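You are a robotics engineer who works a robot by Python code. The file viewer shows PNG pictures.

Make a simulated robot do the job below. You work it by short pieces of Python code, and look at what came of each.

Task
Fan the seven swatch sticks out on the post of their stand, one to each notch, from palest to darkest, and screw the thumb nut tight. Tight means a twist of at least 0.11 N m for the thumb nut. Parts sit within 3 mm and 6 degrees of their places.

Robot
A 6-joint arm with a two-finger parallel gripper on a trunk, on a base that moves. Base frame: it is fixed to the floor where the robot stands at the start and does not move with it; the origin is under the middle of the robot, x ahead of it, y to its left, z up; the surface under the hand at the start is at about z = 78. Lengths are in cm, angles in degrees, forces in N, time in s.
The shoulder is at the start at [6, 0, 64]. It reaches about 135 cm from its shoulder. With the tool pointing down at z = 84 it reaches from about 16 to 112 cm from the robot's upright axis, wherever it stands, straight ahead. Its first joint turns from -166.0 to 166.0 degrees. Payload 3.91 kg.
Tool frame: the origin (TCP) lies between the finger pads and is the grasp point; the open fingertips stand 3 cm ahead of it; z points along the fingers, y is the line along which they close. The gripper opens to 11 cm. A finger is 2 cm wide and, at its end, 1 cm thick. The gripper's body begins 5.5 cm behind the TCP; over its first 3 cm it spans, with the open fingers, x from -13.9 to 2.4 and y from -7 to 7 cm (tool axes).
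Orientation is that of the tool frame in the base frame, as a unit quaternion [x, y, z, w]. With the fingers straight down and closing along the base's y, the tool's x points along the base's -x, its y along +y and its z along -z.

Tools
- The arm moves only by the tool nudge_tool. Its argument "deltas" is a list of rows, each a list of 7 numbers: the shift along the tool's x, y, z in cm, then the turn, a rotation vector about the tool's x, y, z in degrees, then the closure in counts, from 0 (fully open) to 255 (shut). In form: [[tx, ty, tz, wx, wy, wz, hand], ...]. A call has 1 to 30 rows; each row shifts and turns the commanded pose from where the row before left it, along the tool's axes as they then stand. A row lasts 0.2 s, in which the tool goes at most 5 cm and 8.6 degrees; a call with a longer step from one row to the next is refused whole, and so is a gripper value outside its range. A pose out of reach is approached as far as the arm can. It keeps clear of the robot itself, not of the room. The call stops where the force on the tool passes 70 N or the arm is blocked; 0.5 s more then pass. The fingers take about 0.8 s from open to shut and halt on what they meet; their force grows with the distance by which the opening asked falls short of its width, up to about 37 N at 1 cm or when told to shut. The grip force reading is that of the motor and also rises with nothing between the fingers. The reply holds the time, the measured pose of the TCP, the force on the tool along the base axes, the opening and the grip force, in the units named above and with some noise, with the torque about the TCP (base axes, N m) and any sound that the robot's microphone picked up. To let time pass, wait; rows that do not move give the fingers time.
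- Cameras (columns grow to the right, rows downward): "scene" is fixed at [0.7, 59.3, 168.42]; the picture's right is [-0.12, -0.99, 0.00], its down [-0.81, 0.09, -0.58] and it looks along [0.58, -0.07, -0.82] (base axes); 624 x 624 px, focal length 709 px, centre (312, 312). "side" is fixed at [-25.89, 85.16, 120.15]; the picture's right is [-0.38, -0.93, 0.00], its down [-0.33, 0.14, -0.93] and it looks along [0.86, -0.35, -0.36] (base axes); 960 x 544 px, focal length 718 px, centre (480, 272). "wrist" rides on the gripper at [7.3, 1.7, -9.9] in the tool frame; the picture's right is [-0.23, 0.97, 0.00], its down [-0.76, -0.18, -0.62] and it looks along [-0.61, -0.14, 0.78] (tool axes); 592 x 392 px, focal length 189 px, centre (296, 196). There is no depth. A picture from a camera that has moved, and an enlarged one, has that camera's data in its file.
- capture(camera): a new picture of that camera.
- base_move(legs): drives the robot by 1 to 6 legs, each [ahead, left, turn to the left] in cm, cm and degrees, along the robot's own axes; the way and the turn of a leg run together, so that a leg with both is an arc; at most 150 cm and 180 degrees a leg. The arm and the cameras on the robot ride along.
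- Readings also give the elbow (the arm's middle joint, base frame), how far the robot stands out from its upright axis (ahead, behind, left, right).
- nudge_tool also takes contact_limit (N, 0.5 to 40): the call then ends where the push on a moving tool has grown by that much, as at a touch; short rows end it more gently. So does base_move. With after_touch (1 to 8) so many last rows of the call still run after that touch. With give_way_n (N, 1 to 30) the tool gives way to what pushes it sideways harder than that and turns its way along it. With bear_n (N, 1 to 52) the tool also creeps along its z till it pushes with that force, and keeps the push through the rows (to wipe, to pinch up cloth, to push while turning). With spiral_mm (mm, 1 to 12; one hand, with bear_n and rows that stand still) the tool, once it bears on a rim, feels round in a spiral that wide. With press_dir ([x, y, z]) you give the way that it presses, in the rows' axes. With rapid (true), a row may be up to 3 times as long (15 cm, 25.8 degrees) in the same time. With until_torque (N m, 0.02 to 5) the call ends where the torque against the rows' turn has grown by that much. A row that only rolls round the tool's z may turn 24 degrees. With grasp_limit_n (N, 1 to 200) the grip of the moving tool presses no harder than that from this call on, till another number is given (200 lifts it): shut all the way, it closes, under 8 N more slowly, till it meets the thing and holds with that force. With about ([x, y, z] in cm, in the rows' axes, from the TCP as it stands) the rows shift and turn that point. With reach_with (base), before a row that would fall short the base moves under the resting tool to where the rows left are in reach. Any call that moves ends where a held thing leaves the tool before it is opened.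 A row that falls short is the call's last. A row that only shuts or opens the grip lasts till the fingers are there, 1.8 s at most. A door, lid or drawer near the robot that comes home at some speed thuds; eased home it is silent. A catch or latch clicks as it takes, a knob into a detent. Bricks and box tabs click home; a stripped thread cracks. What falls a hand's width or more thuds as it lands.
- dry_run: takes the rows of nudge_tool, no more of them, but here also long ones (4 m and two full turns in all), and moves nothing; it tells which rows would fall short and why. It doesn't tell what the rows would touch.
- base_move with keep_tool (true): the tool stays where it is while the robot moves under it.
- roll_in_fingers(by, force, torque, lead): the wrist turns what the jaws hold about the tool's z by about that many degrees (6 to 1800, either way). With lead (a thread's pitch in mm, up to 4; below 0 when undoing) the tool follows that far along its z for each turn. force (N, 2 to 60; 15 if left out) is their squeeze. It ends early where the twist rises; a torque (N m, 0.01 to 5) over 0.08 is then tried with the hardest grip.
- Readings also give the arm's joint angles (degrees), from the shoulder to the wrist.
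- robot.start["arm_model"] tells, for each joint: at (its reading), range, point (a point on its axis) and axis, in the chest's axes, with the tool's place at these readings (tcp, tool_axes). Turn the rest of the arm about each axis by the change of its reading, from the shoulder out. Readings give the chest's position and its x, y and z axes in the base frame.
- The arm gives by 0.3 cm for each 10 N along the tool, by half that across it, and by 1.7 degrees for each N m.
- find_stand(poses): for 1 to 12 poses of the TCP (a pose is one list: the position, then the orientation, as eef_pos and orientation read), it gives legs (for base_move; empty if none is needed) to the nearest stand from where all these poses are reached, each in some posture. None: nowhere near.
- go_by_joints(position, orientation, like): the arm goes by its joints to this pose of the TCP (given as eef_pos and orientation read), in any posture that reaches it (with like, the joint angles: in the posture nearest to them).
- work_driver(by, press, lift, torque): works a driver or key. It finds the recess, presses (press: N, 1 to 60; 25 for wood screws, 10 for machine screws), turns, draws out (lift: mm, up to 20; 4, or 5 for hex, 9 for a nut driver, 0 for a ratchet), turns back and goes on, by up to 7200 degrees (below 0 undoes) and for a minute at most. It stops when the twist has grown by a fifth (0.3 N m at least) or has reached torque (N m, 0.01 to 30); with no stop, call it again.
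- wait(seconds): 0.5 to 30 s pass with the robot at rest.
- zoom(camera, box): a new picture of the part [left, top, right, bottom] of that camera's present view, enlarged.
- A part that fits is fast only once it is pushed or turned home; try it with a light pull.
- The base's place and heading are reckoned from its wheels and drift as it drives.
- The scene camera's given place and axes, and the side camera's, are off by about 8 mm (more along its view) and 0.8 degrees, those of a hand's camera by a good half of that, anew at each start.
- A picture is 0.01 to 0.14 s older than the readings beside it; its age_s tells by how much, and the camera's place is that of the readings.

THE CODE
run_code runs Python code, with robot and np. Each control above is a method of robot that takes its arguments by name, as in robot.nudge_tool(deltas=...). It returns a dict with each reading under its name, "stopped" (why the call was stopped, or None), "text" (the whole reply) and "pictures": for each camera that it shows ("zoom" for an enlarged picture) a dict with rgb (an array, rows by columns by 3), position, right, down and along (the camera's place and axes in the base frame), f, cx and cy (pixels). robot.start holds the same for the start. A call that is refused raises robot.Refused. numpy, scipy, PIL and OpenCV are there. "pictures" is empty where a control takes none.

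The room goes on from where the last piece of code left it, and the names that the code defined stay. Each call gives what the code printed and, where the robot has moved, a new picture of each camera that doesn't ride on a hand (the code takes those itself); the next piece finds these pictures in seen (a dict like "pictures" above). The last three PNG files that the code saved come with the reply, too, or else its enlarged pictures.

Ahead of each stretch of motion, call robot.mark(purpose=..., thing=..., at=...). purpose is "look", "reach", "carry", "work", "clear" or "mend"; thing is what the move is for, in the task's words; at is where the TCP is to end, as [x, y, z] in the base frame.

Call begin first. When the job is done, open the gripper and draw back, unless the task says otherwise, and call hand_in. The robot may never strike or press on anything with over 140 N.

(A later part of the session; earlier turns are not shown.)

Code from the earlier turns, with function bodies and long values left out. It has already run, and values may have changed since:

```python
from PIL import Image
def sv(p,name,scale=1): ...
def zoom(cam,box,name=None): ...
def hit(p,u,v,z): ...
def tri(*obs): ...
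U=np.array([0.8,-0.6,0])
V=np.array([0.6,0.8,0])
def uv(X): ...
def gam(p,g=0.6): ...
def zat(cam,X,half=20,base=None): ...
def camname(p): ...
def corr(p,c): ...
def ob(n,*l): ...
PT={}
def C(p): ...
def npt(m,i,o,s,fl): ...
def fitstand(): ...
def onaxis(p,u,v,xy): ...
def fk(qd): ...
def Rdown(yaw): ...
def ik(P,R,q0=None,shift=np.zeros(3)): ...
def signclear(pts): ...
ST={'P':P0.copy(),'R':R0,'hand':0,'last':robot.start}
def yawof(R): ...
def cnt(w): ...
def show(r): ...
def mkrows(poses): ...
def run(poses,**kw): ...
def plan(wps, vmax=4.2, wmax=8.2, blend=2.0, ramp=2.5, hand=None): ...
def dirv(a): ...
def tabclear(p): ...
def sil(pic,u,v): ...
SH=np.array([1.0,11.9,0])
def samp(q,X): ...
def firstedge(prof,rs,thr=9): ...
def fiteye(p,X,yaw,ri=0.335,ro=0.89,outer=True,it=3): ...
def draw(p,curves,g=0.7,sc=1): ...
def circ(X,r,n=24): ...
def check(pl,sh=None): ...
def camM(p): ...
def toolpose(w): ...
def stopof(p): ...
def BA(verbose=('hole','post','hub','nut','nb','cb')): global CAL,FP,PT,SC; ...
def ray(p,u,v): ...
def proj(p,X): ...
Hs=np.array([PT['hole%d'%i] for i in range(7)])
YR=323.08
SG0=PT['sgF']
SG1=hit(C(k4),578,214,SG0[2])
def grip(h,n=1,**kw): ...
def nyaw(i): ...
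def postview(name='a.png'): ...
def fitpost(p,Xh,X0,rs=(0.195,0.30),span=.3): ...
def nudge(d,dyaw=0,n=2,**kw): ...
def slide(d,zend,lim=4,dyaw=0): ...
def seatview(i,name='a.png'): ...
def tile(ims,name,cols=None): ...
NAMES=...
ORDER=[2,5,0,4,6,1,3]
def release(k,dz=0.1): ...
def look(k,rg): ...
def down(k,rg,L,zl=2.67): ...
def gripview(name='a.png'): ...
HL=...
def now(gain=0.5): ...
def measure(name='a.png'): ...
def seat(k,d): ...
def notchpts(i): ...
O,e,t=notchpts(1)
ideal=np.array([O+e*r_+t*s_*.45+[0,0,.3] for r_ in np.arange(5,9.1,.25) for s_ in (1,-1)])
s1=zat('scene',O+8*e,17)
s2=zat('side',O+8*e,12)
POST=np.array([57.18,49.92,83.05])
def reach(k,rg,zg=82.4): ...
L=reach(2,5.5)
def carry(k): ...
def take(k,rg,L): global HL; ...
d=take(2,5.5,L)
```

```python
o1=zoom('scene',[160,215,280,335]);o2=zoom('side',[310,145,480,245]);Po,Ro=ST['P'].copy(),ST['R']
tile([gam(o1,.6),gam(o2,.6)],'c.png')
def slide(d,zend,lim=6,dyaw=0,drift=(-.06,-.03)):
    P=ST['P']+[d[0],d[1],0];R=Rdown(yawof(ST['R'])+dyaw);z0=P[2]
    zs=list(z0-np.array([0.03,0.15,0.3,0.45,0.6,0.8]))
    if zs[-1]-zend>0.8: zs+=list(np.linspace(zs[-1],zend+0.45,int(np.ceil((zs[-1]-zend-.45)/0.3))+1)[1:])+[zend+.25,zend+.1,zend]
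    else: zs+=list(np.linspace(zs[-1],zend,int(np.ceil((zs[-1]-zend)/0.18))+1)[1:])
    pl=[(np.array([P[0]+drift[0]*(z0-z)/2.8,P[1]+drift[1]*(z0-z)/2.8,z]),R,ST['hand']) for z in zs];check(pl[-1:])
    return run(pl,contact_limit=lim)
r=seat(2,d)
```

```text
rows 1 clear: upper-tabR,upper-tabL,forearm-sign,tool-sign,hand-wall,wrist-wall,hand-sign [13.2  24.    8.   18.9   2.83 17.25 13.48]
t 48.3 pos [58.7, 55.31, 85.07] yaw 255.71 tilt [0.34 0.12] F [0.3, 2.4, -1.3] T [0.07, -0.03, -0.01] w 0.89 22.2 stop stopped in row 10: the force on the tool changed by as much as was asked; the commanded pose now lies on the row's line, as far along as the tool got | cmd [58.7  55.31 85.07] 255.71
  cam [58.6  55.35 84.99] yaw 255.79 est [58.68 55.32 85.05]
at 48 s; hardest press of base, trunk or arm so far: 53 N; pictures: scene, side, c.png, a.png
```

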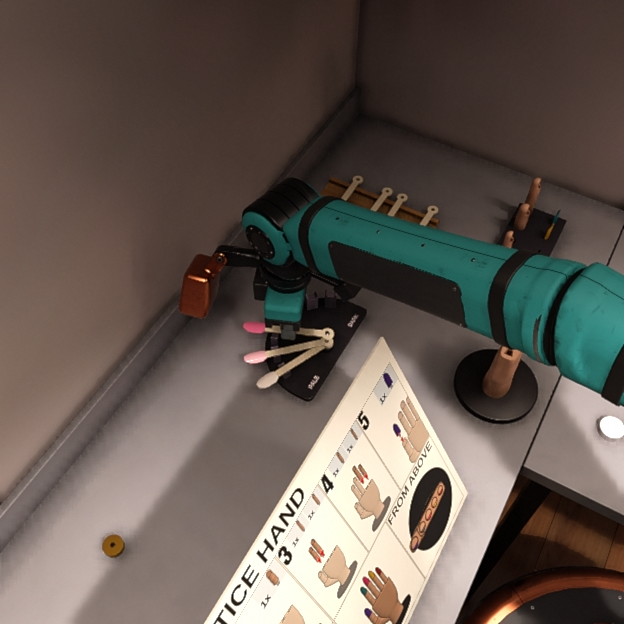

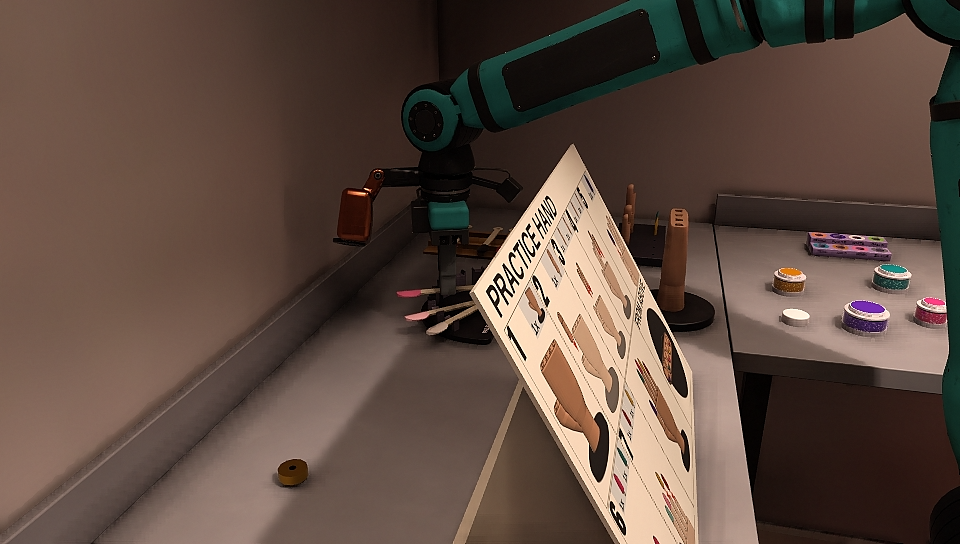

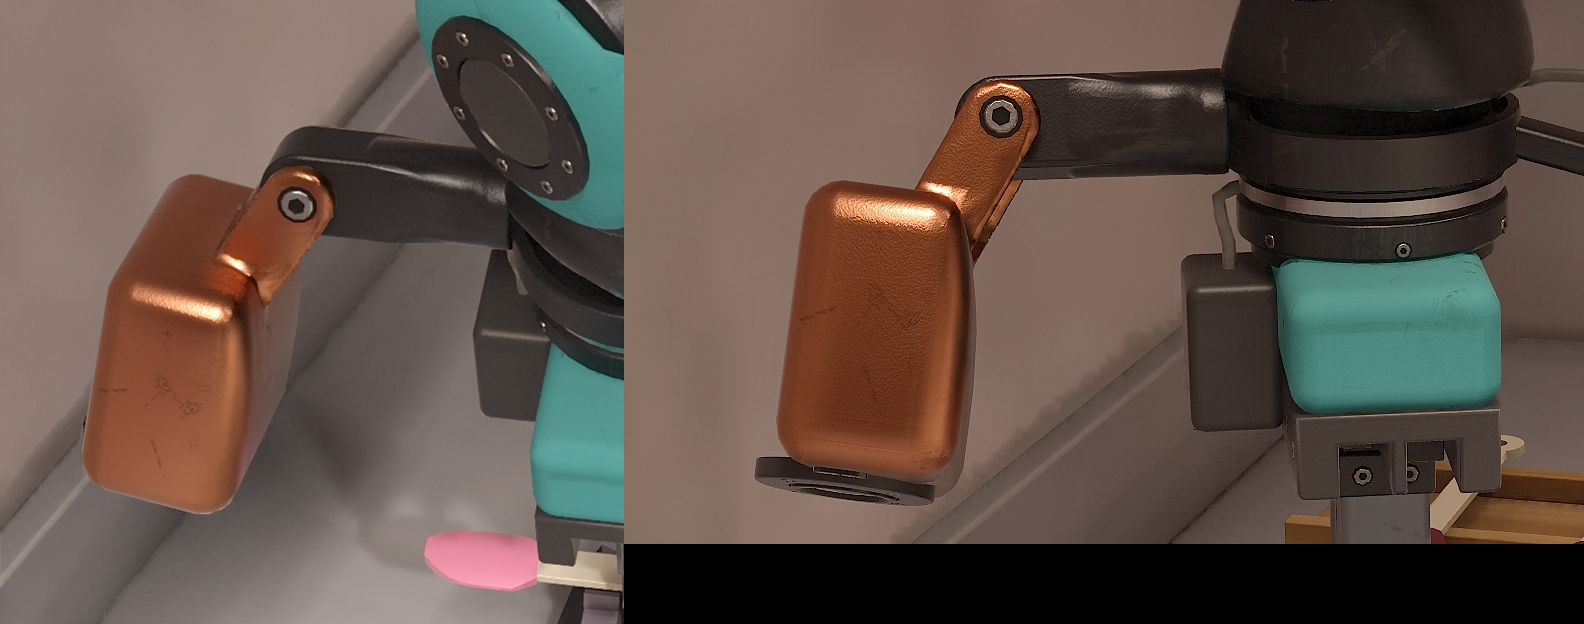

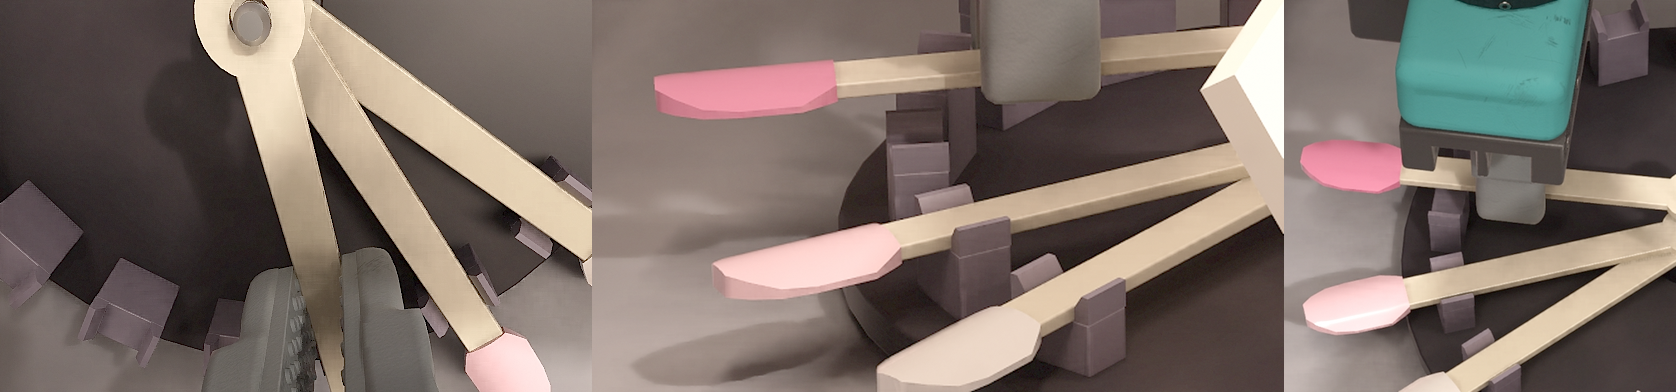

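```python
def eyelocal():
    P,R=now();Xh=P+R.apply(HL);a=zat('wrist',Xh,30,C(ST['w']));X,px,inf=fiteye(a,Xh,yawof(R));o=C(a)['position'];X2=o+(X-o)*0.8937/inf[1]
    Xp,pp,s=fitpost(a,None,POST+(P-ST['P']),rs=(.195,.29))
    print('eye local',R.inv().apply(X-P),R.inv().apply(X2-P),inf.tolist(),'post-hole',np.round(Xp-X,3).tolist());draw(a,[(circ(X,.89),'lime'),(circ(Xp,.195),'red')],.7,2).save('b.png');return R.inv().apply(X-P),Xp-X
l,dd=eyelocal()
if np.abs(l-HL).max()<.06:
    ST['R']=Rdown(255.75)
    P=ST['P'];zend=83.68
    zs=np.r_[P[2]-.03,np.linspace(P[2]-.2,zend+.1,6),zend]
    r=run([(np.array([P[0]-.04*i/7,P[1]+.06,z]),ST['R'],255) for i,z in enumerate(zs)],contact_limit=6);now();_=seatview(2)
```

```text
eye local [5.54 0.02 2.62] [5.56 0.06 2.36] [0.352, 0.913, 0.622] post-hole [-0.036, -0.062, 0.637]
t 50.1 pos [58.56, 55.3, 84.43] yaw 255.78 tilt [ 0.07 -0.09] F [1.1, 0.3, -0.5] T [0.0, 0.0, 0.01] w 0.89 22.0 stop stopped in row 7: the force on the tool changed by as much as was asked; the commanded pose now lies on the row's line, as far along as the tool got | cmd [58.56 55.3  84.43] 255.78
  cam [58.57 55.33 84.55] yaw 255.82 est [58.56 55.31 84.45]
at 50 s; hardest press of base, trunk or arm so far: 53 N; pictures: scene, side, b.png, a.png
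```

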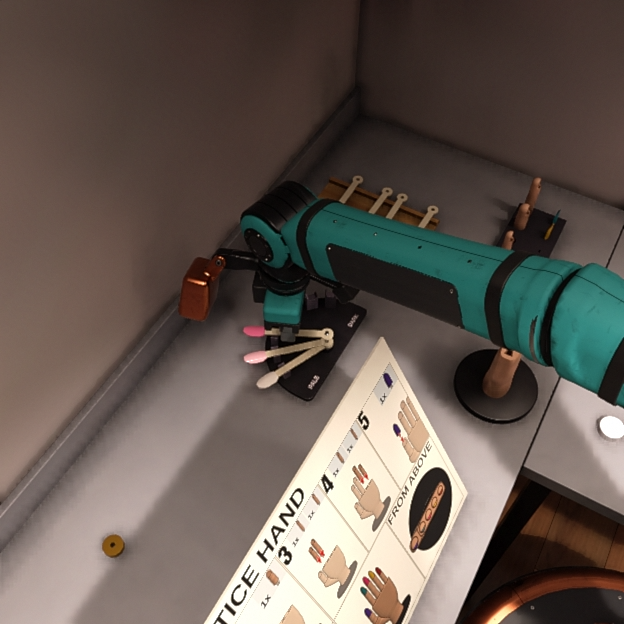

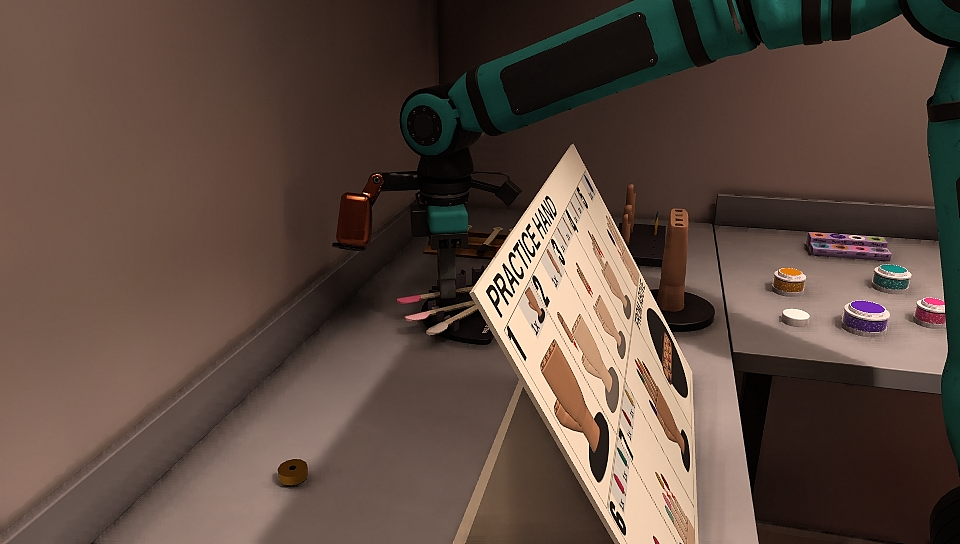

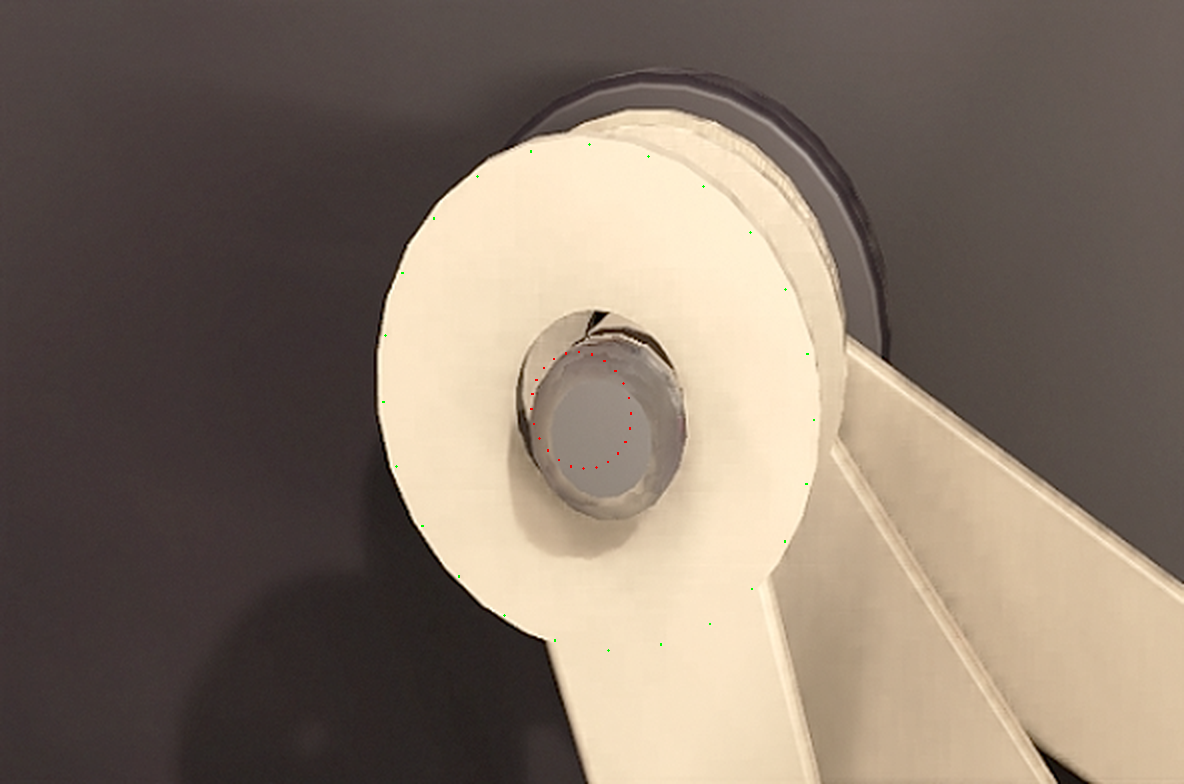

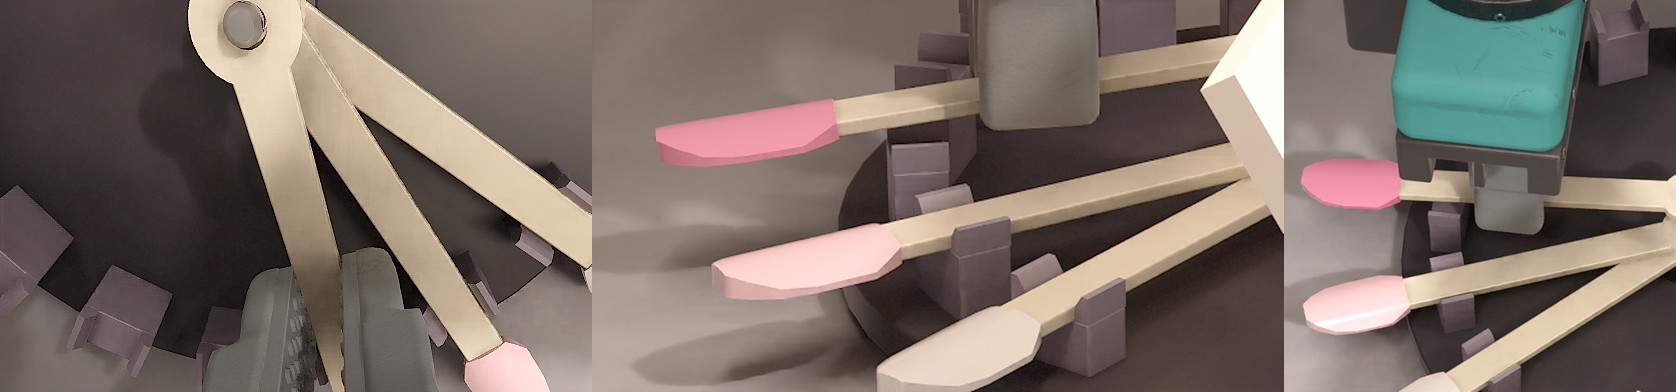

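```python
l,dd=eyelocal()
P,R=now();a=zat('wrist',P+R.apply(HL),14,C(ST['w']));c=zat('scene',PT['post']-[0,0,1],17);s2=zat('side',P-[0,-2,3],26)
tile([Image.fromarray(gam(a,1.2)).resize((942,624),Image.LANCZOS),gam(c,.9)],'a.png');tile([gam(s2,.6)],'c.png');print(r['text'])
```

```text
eye local [ 5.49 -0.08  2.61] [5.54 0.01 1.99] [0.374, 0.943, 0.504] post-hole [-0.121, -0.062, 1.202]
t: 50.1
eef_pos: [58.56, 55.3, 84.43]
orientation: [-0.614, 0.789, -0.001, 0.0]
force: [1.1, 0.3, -0.5]
torque: [0.0, 0.0, 0.01]
gripper_width: 0.89
grip_force: 22.0
joint angles: [-40.2, 10.0, 0.0, 102.0, -0.2, 67.8, -35.5]
elbow: [18.24, 21.43, 121.57]
joints allow a turn about the tool's z of: [200.0, -130.0]
robot x, y, heading: [0.95, 11.65, -0.3]
stands out: [64.7, 30.5, 58.8, 30.5]
chest position: [7.04, 11.89, 64.02]
chest axes: [[1.0, 0.0012, -0.0031], [-0.0012, 1.0, -0.0018], [0.0031, 0.0018, 1.0]]
hardest press of base, trunk or arm so far: 53 N
stops so far: 1
stopped in row 7: the force on the tool changed by as much as was asked; the commanded pose now lies on the row's line, as far along as the tool got
at 50 s; hardest press of base, trunk or arm so far: 53 N; pictures: b.png, a.png, c.png
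```

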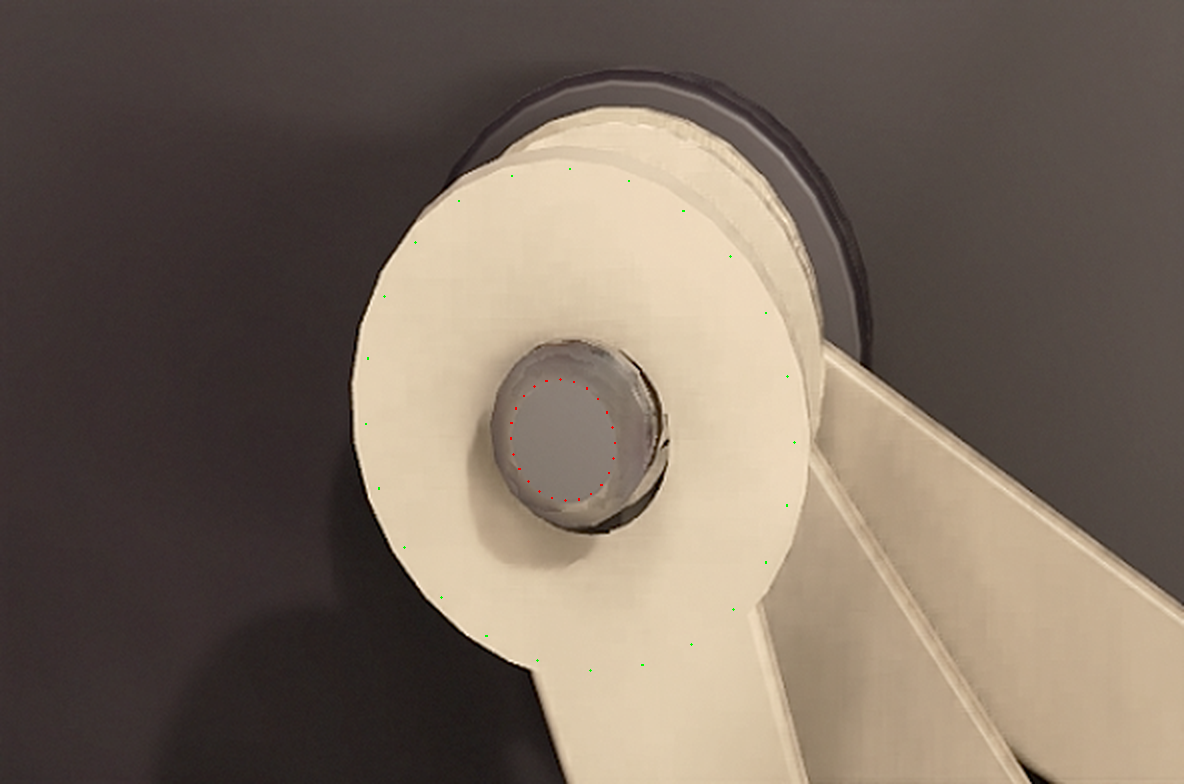

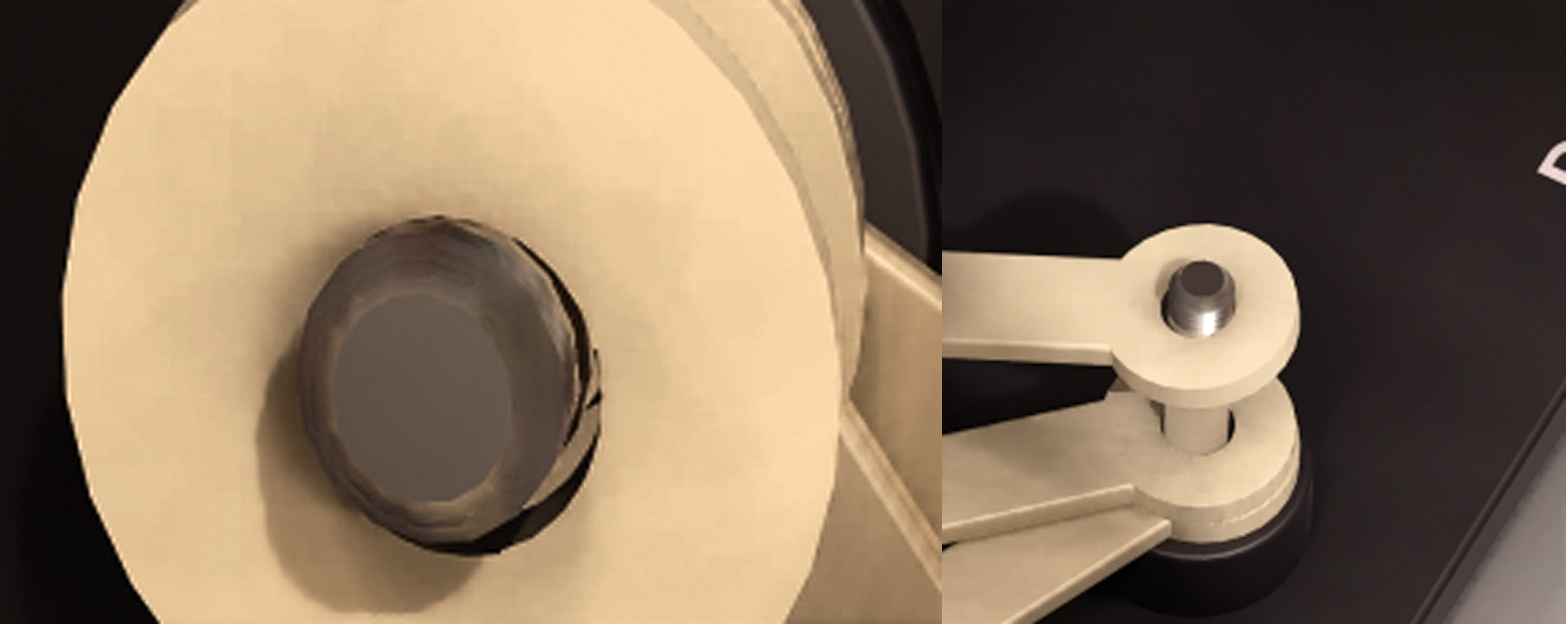

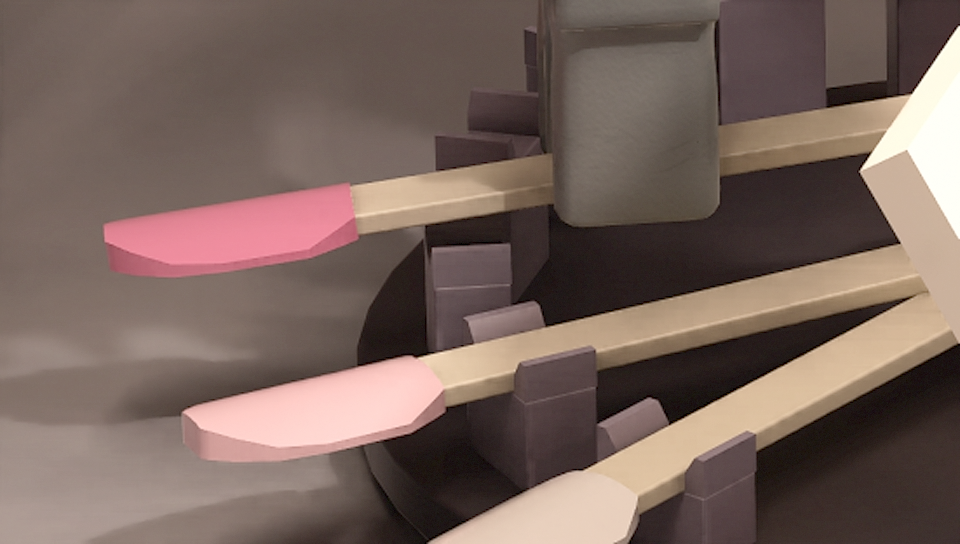

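```python
P=ST['P'].copy();ST['R']=Rdown(255.78)
r=run([(P+[.04,-.03,-z],ST['R'],255) for z in (.02,.1,.2,.3,.4)],contact_limit=8);now();_=seatview(2)
c=zat('scene',PT['post']-[0,0,1],17);tile([gam(c,.9)],'b.png')
```

```text
t 51.5 pos [58.66, 55.46, 84.14] yaw 255.78 tilt [ 0.07 -0.09] F [-0.3, -0.3, -0.1] T [0.01, 0.03, 0.0] w 0.89 22.3 stop None | cmd [58.6  55.28 84.05] 255.78
  cam [58.53 55.34 84.25] yaw 255.76 est [58.6  55.35 84.12]
at 51 s; hardest press of base, trunk or arm so far: 53 N; pictures: scene, side, a.png, b.png
```

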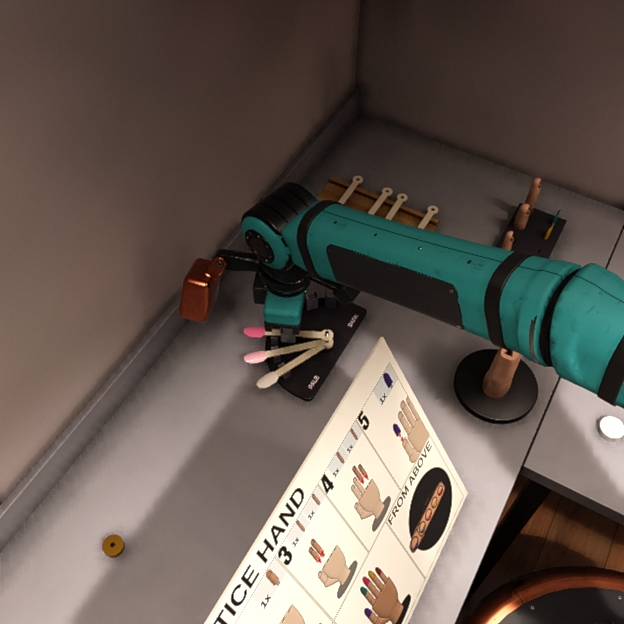

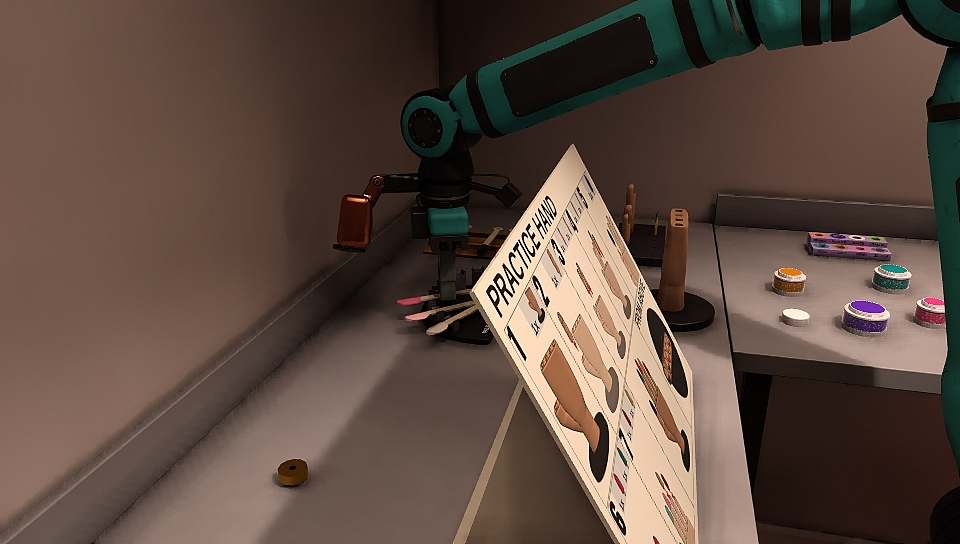

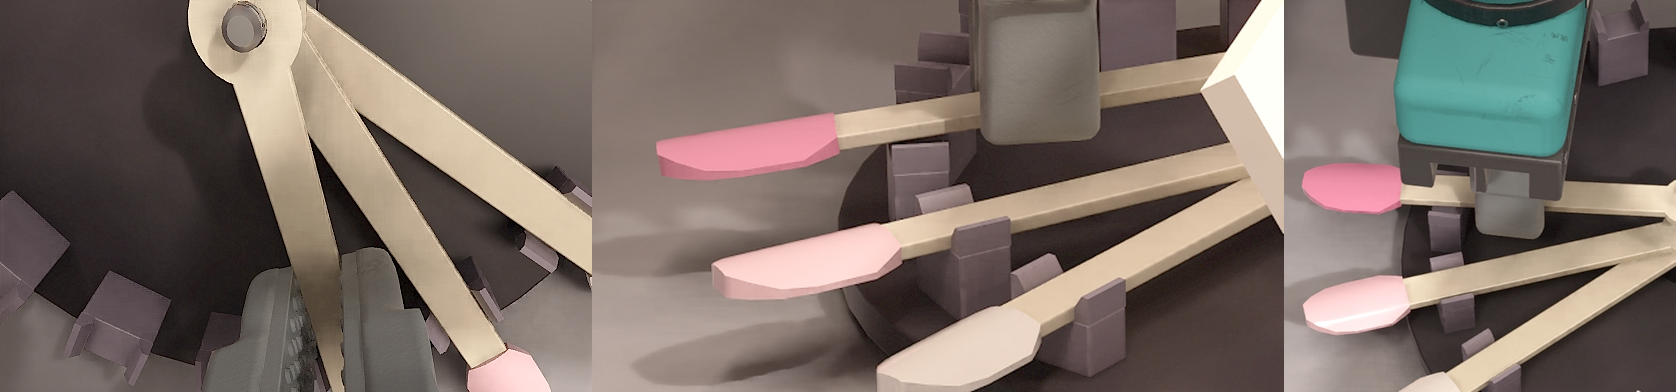

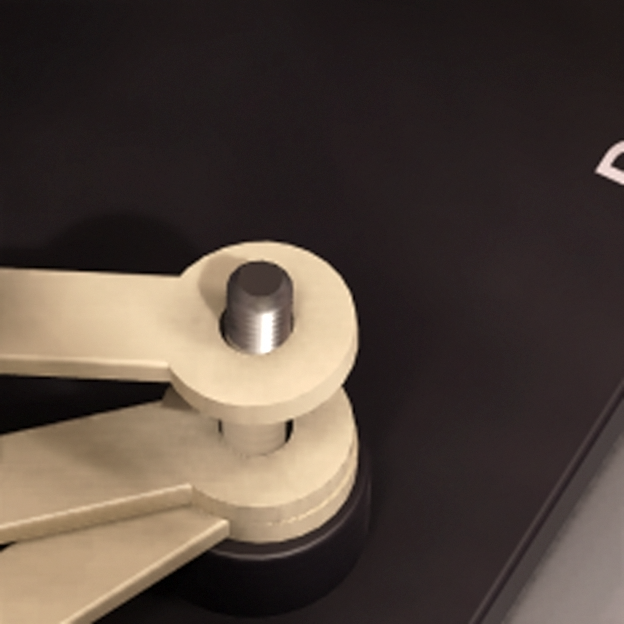

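```python
P=ST['P'].copy()
r=run([(P+[-.01,0,-z],ST['R'],255) for z in (.1,.2,.3,.4)],contact_limit=8);now();_=seatview(2)
c=zat('scene',PT['post']-[0,0,1],17);tile([gam(c,.9)],'b.png')
```

```text
t 52.6 pos [58.5, 55.24, 83.83] yaw 255.78 tilt [ 0.07 -0.09] F [0.2, 0.1, 1.8] T [0.01, -0.04, 0.0] w 0.89 22.4 stop None | cmd [58.59 55.35 83.72] 255.78
  cam [58.57 55.36 83.74] yaw 255.83 est [58.56 55.32 83.76]
at 53 s; hardest press of base, trunk or arm so far: 53 N; pictures: scene, side, a.png, b.png
```

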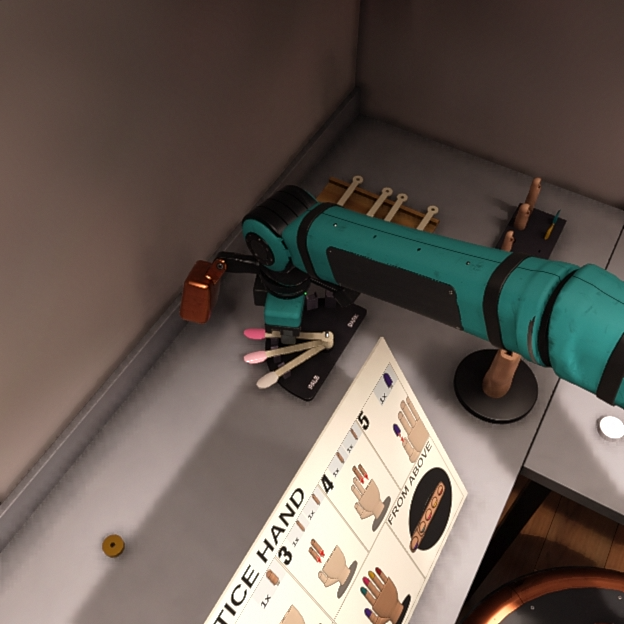

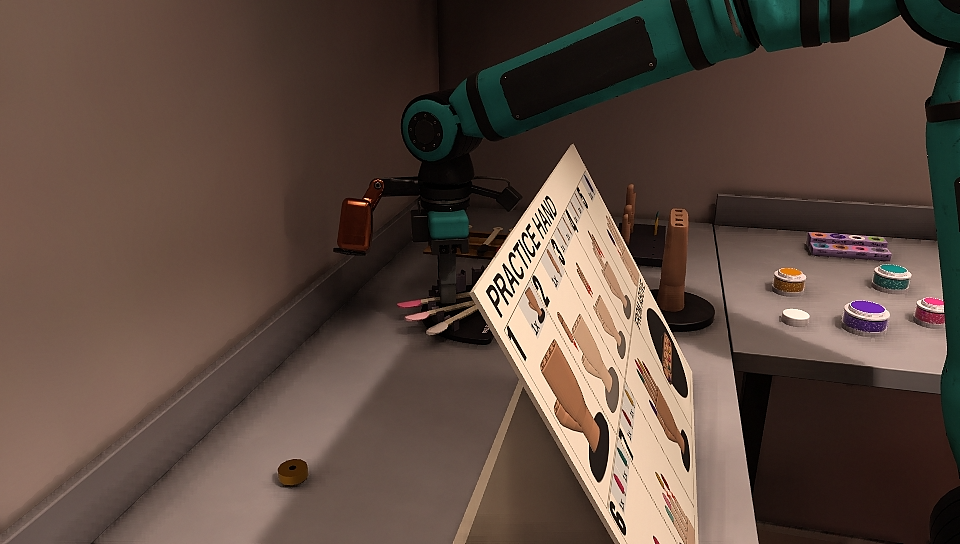

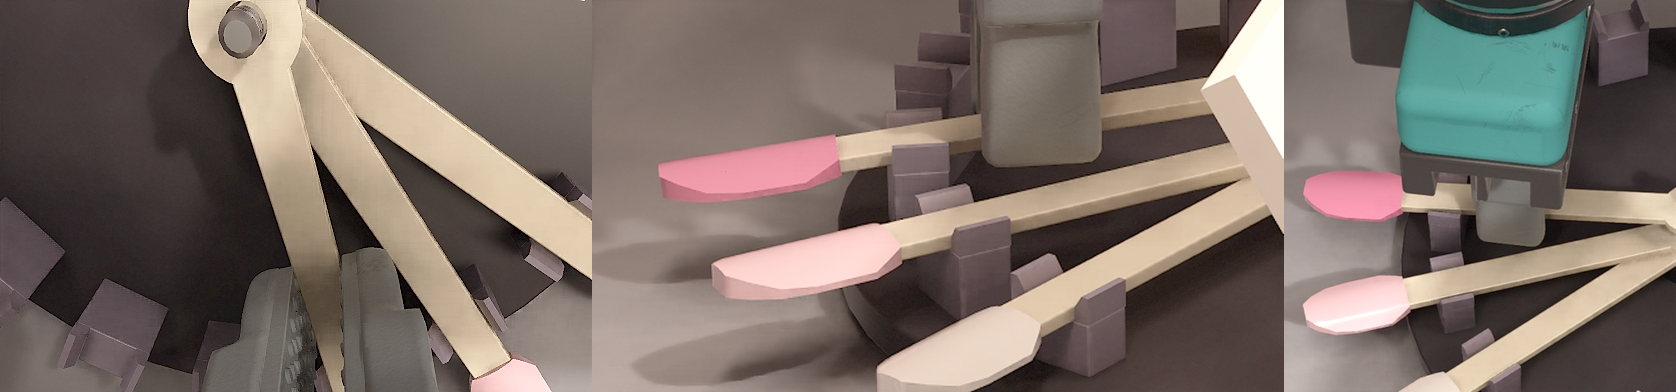

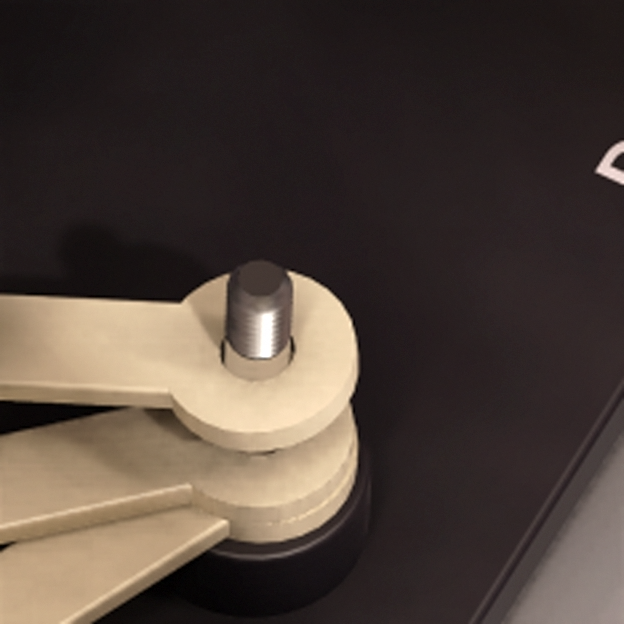

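```python
r=release(2,0);now();_=seatview(2)
c=zat('scene',PT['post']-[0,0,1],17);tile([gam(c,.9)],'b.png')
for n,a_,b_ in [('hinge',(297,204),(1001-624,118)),('near-bottom-outer',(88,478),(781-624,445))]:
    X,e_=tri((C(o1),*a_),(C(o2),*b_));print(n,Ro.inv().apply(X-Po),e_)
for n,p_,a_ in [('ring',o2,(756-624,468)),('side box',o2,(778-624,435)),('scene far top',o1,(180,178)),('scene outer',o1,(112,280)),('scene low',o1,(83,440))]:
    o,dv=ray(C(p_),*a_);o=Ro.inv().apply(o-Po);dv=Ro.inv().apply(dv);print(n,[o+dv*(y-o[1])/dv[1] for y in (-1,3,6.5)])
```

```text
t 53.2 pos [58.62, 55.29, 83.65] yaw 255.78 tilt [-0.09 -0.07] F [0.3, -0.1, -0.3] T [0.0, -0.02, 0.01] w 1.81 0.0 stop None | cmd [58.56 55.32 83.76] 255.78
  cam [58.54 55.36 83.69] yaw 255.83 est [58.57 55.32 83.71]
hinge [ -8.53   1.14 -13.53] [0.01, 0.01]
near-bottom-outer [-13.63   5.54  -7.43] [0.06, 0.06]
ring [array([-14.74,  -1.  ,  -4.84]), array([-14.45,   3.  ,  -6.13]), array([-14.19,   6.5 ,  -7.25])]
side box [array([-14.17,  -1.  ,  -5.63]), array([-13.9 ,   3.  ,  -6.88]), array([-13.66,   6.5 ,  -7.98])]
scene far top [array([-12.17,  -1.  , -11.46]), array([-10.62,   3.  , -16.36]), array([ -9.27,   6.5 , -20.64])]
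scene outer [array([-14.56,  -1.  ,  -7.03]), array([-12.85,   3.  , -12.23]), array([-11.35,   6.5 , -16.78])]
scene low [array([-16.47,  -1.  ,   0.32]), array([-14.62,   3.  ,  -5.39]), array([-13.01,   6.5 , -10.39])]
at 53 s; hardest press of base, trunk or arm so far: 53 N; pictures: scene, side, a.png, b.png
```

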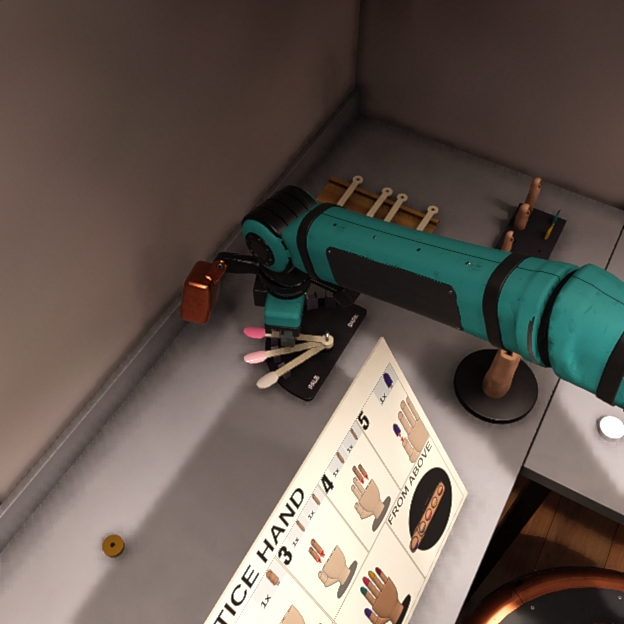

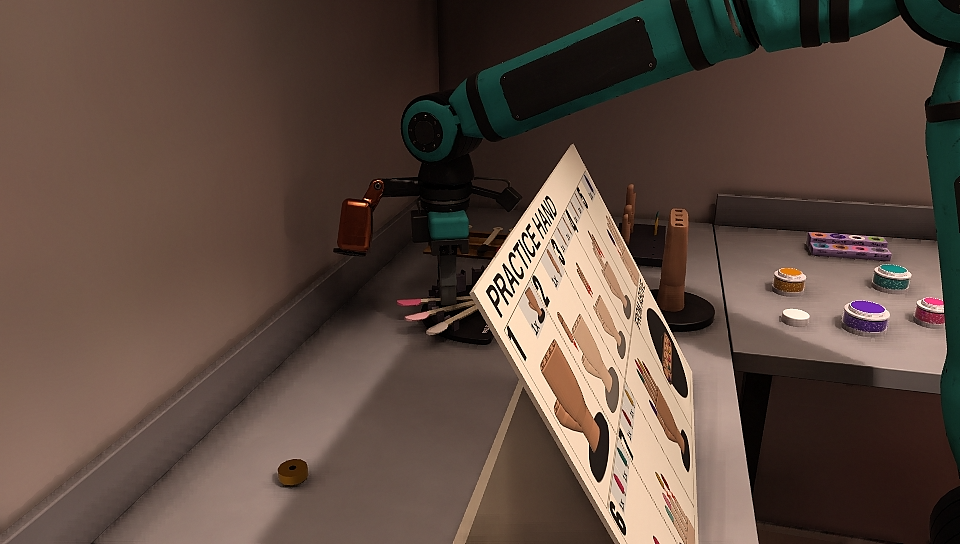

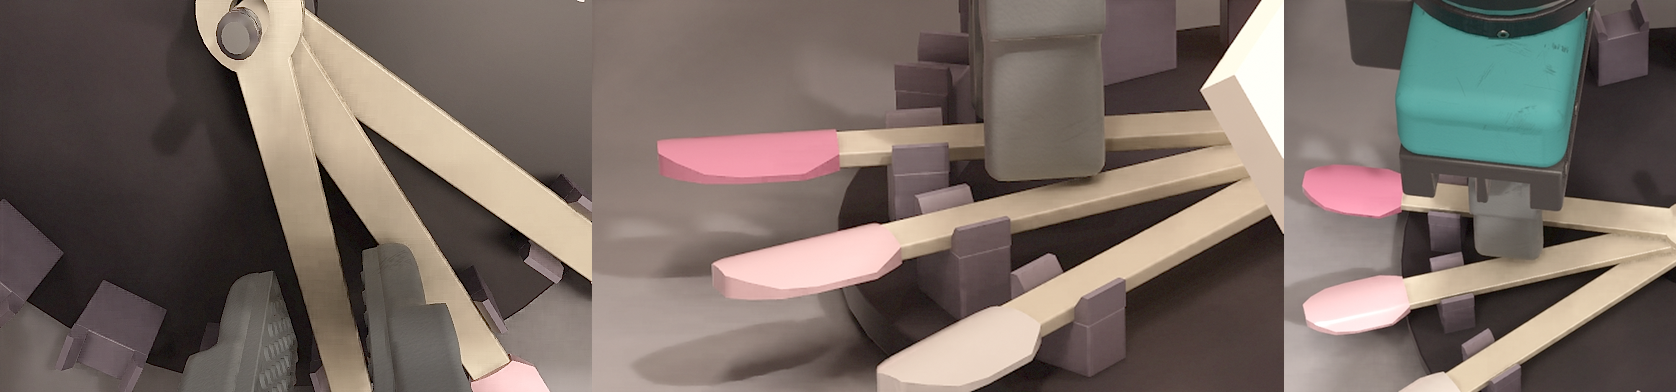

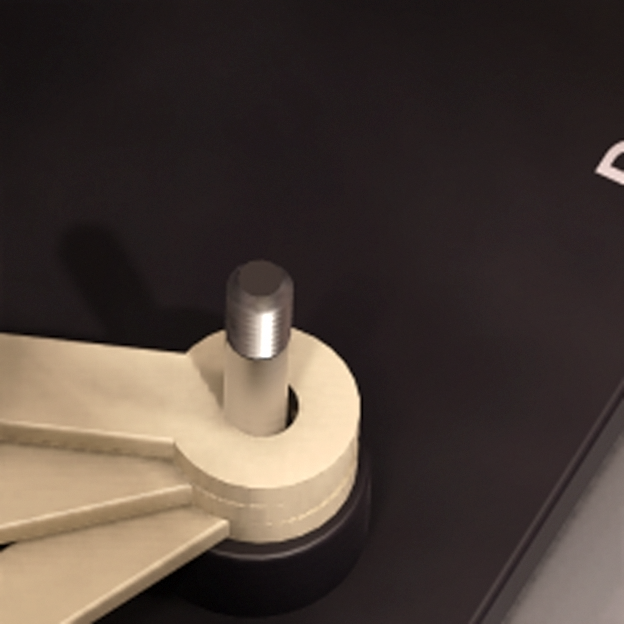

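```python
def check(pl,sh=None):
    q=ST['last']['joint angles'];m=[]
    for P,R,h in pl:
        q,p=ik(P,R,q,SH if sh is None else sh)
        org=np.array([P+R.apply([x,y,z]) for x in (-14.7,-7) for y in (-1.5,6.3) for z in (-5.5,-14)]+[P+R.apply([9.5,y,z]) for y in (0,3.5) for z in (-9,-13)])
        E=np.linspace(SG0,SG1,60)
        m.append([*tabclear(p),*signclear(p),96.6-(org@V).max(),96.6-p[5]@V,np.linalg.norm(org[:,None]-E[None],axis=2).min()])
    m=np.array(m).min(0);print('rows',len(pl),'clear',m)
    assert m[0]>6.8 and m[1]>7 and m[2]>5.6 and m[4]>1.5 and m[5]>6.3,m
    return m
def take(k,rg,L):
    global HL
    L=down(k,rg,L,2.68)
    assert abs(L[1])<.2 and 2.5<L[2]<2.76,L
    r=grip(255,grasp_limit_n=34);HL=look(k,rg);_=gripview('c.png')
    assert 0.75<r['gripper_width']<0.95 and abs(HL[1])<.1
    return carry(k)
POST=np.array([57.21,49.92,83.05])
L=reach(3,4.0)
d=take(3,4.0,L)
```

```text
rows 14 clear [ 9.6  21.4   8.4  18.9   3.06 17.2  12.31]
t 56.5 pos [82.43, 35.35, 83.59] yaw 323.28 tilt [-0.04  0.25] F [-0.5, 0.1, 0.1] T [0.0, 0.0, 0.02] w 1.81 0.1 stop None | cmd [82.45 35.27 83.5 ] 323.08
  cam [82.35 35.25 83.41] yaw 323.26 est [82.43 35.29 83.51]
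local [4.04 0.03 3.83] [0.335, 0.879, 0.945]
d [ 0.03 -0.03 -1.15]
rows 1 clear [ 9.6  21.3  25.1  42.2  17.41 18.92 27.38]
t 57.8 pos [82.47, 35.28, 82.34] yaw 323.28 tilt [-0.04  0.25] F [-0.2, 0.2, -0.4] T [-0.02, -0.01, 0.01] w 1.81 0.1 stop None | cmd [82.45 35.26 82.36] 323.08
  cam [82.36 35.14 82.37] yaw 323.27 est [82.44 35.24 82.35]
local [ 3.94 -0.04  2.65] [0.339, 0.888, 0.898]
t 58.4 pos [82.45, 35.27, 82.37] yaw 323.28 tilt [-0.07  0.14] F [-0.4, -0.7, 0.0] T [-0.01, -0.02, -0.02] w 0.89 36.6 stop None | cmd [82.44 35.24 82.35] 323.08
  cam [82.34 35.13 82.4 ] yaw 323.27 est [82.42 35.23 82.37]
local [3.98 0.02 2.62] [0.34, 0.893, 0.945]
rows 16 clear [ 9.6  21.3  10.3  18.9   3.64 18.35 10.56]
t 62.2 pos [59.66, 53.19, 86.28] yaw 233.75 tilt [ 0.05 -0.1 ] F [-0.8, -0.1, -0.3] T [0.02, 0.01, 0.05] w 0.89 36.6 stop None | cmd [59.59 53.11 86.27] 233.64
  cam [59.68 53.18 86.18] yaw 234.00 est [59.63 53.15 86.25]
local [3.98 0.01 2.62] [0.34, 0.894, 0.911] post [57.15 49.92 83.05] 233 diff [-0.134, -0.018, -0.577]
at 62 s; hardest press of base, trunk or arm so far: 53 N; pictures: scene, side, c.png, a.png
```

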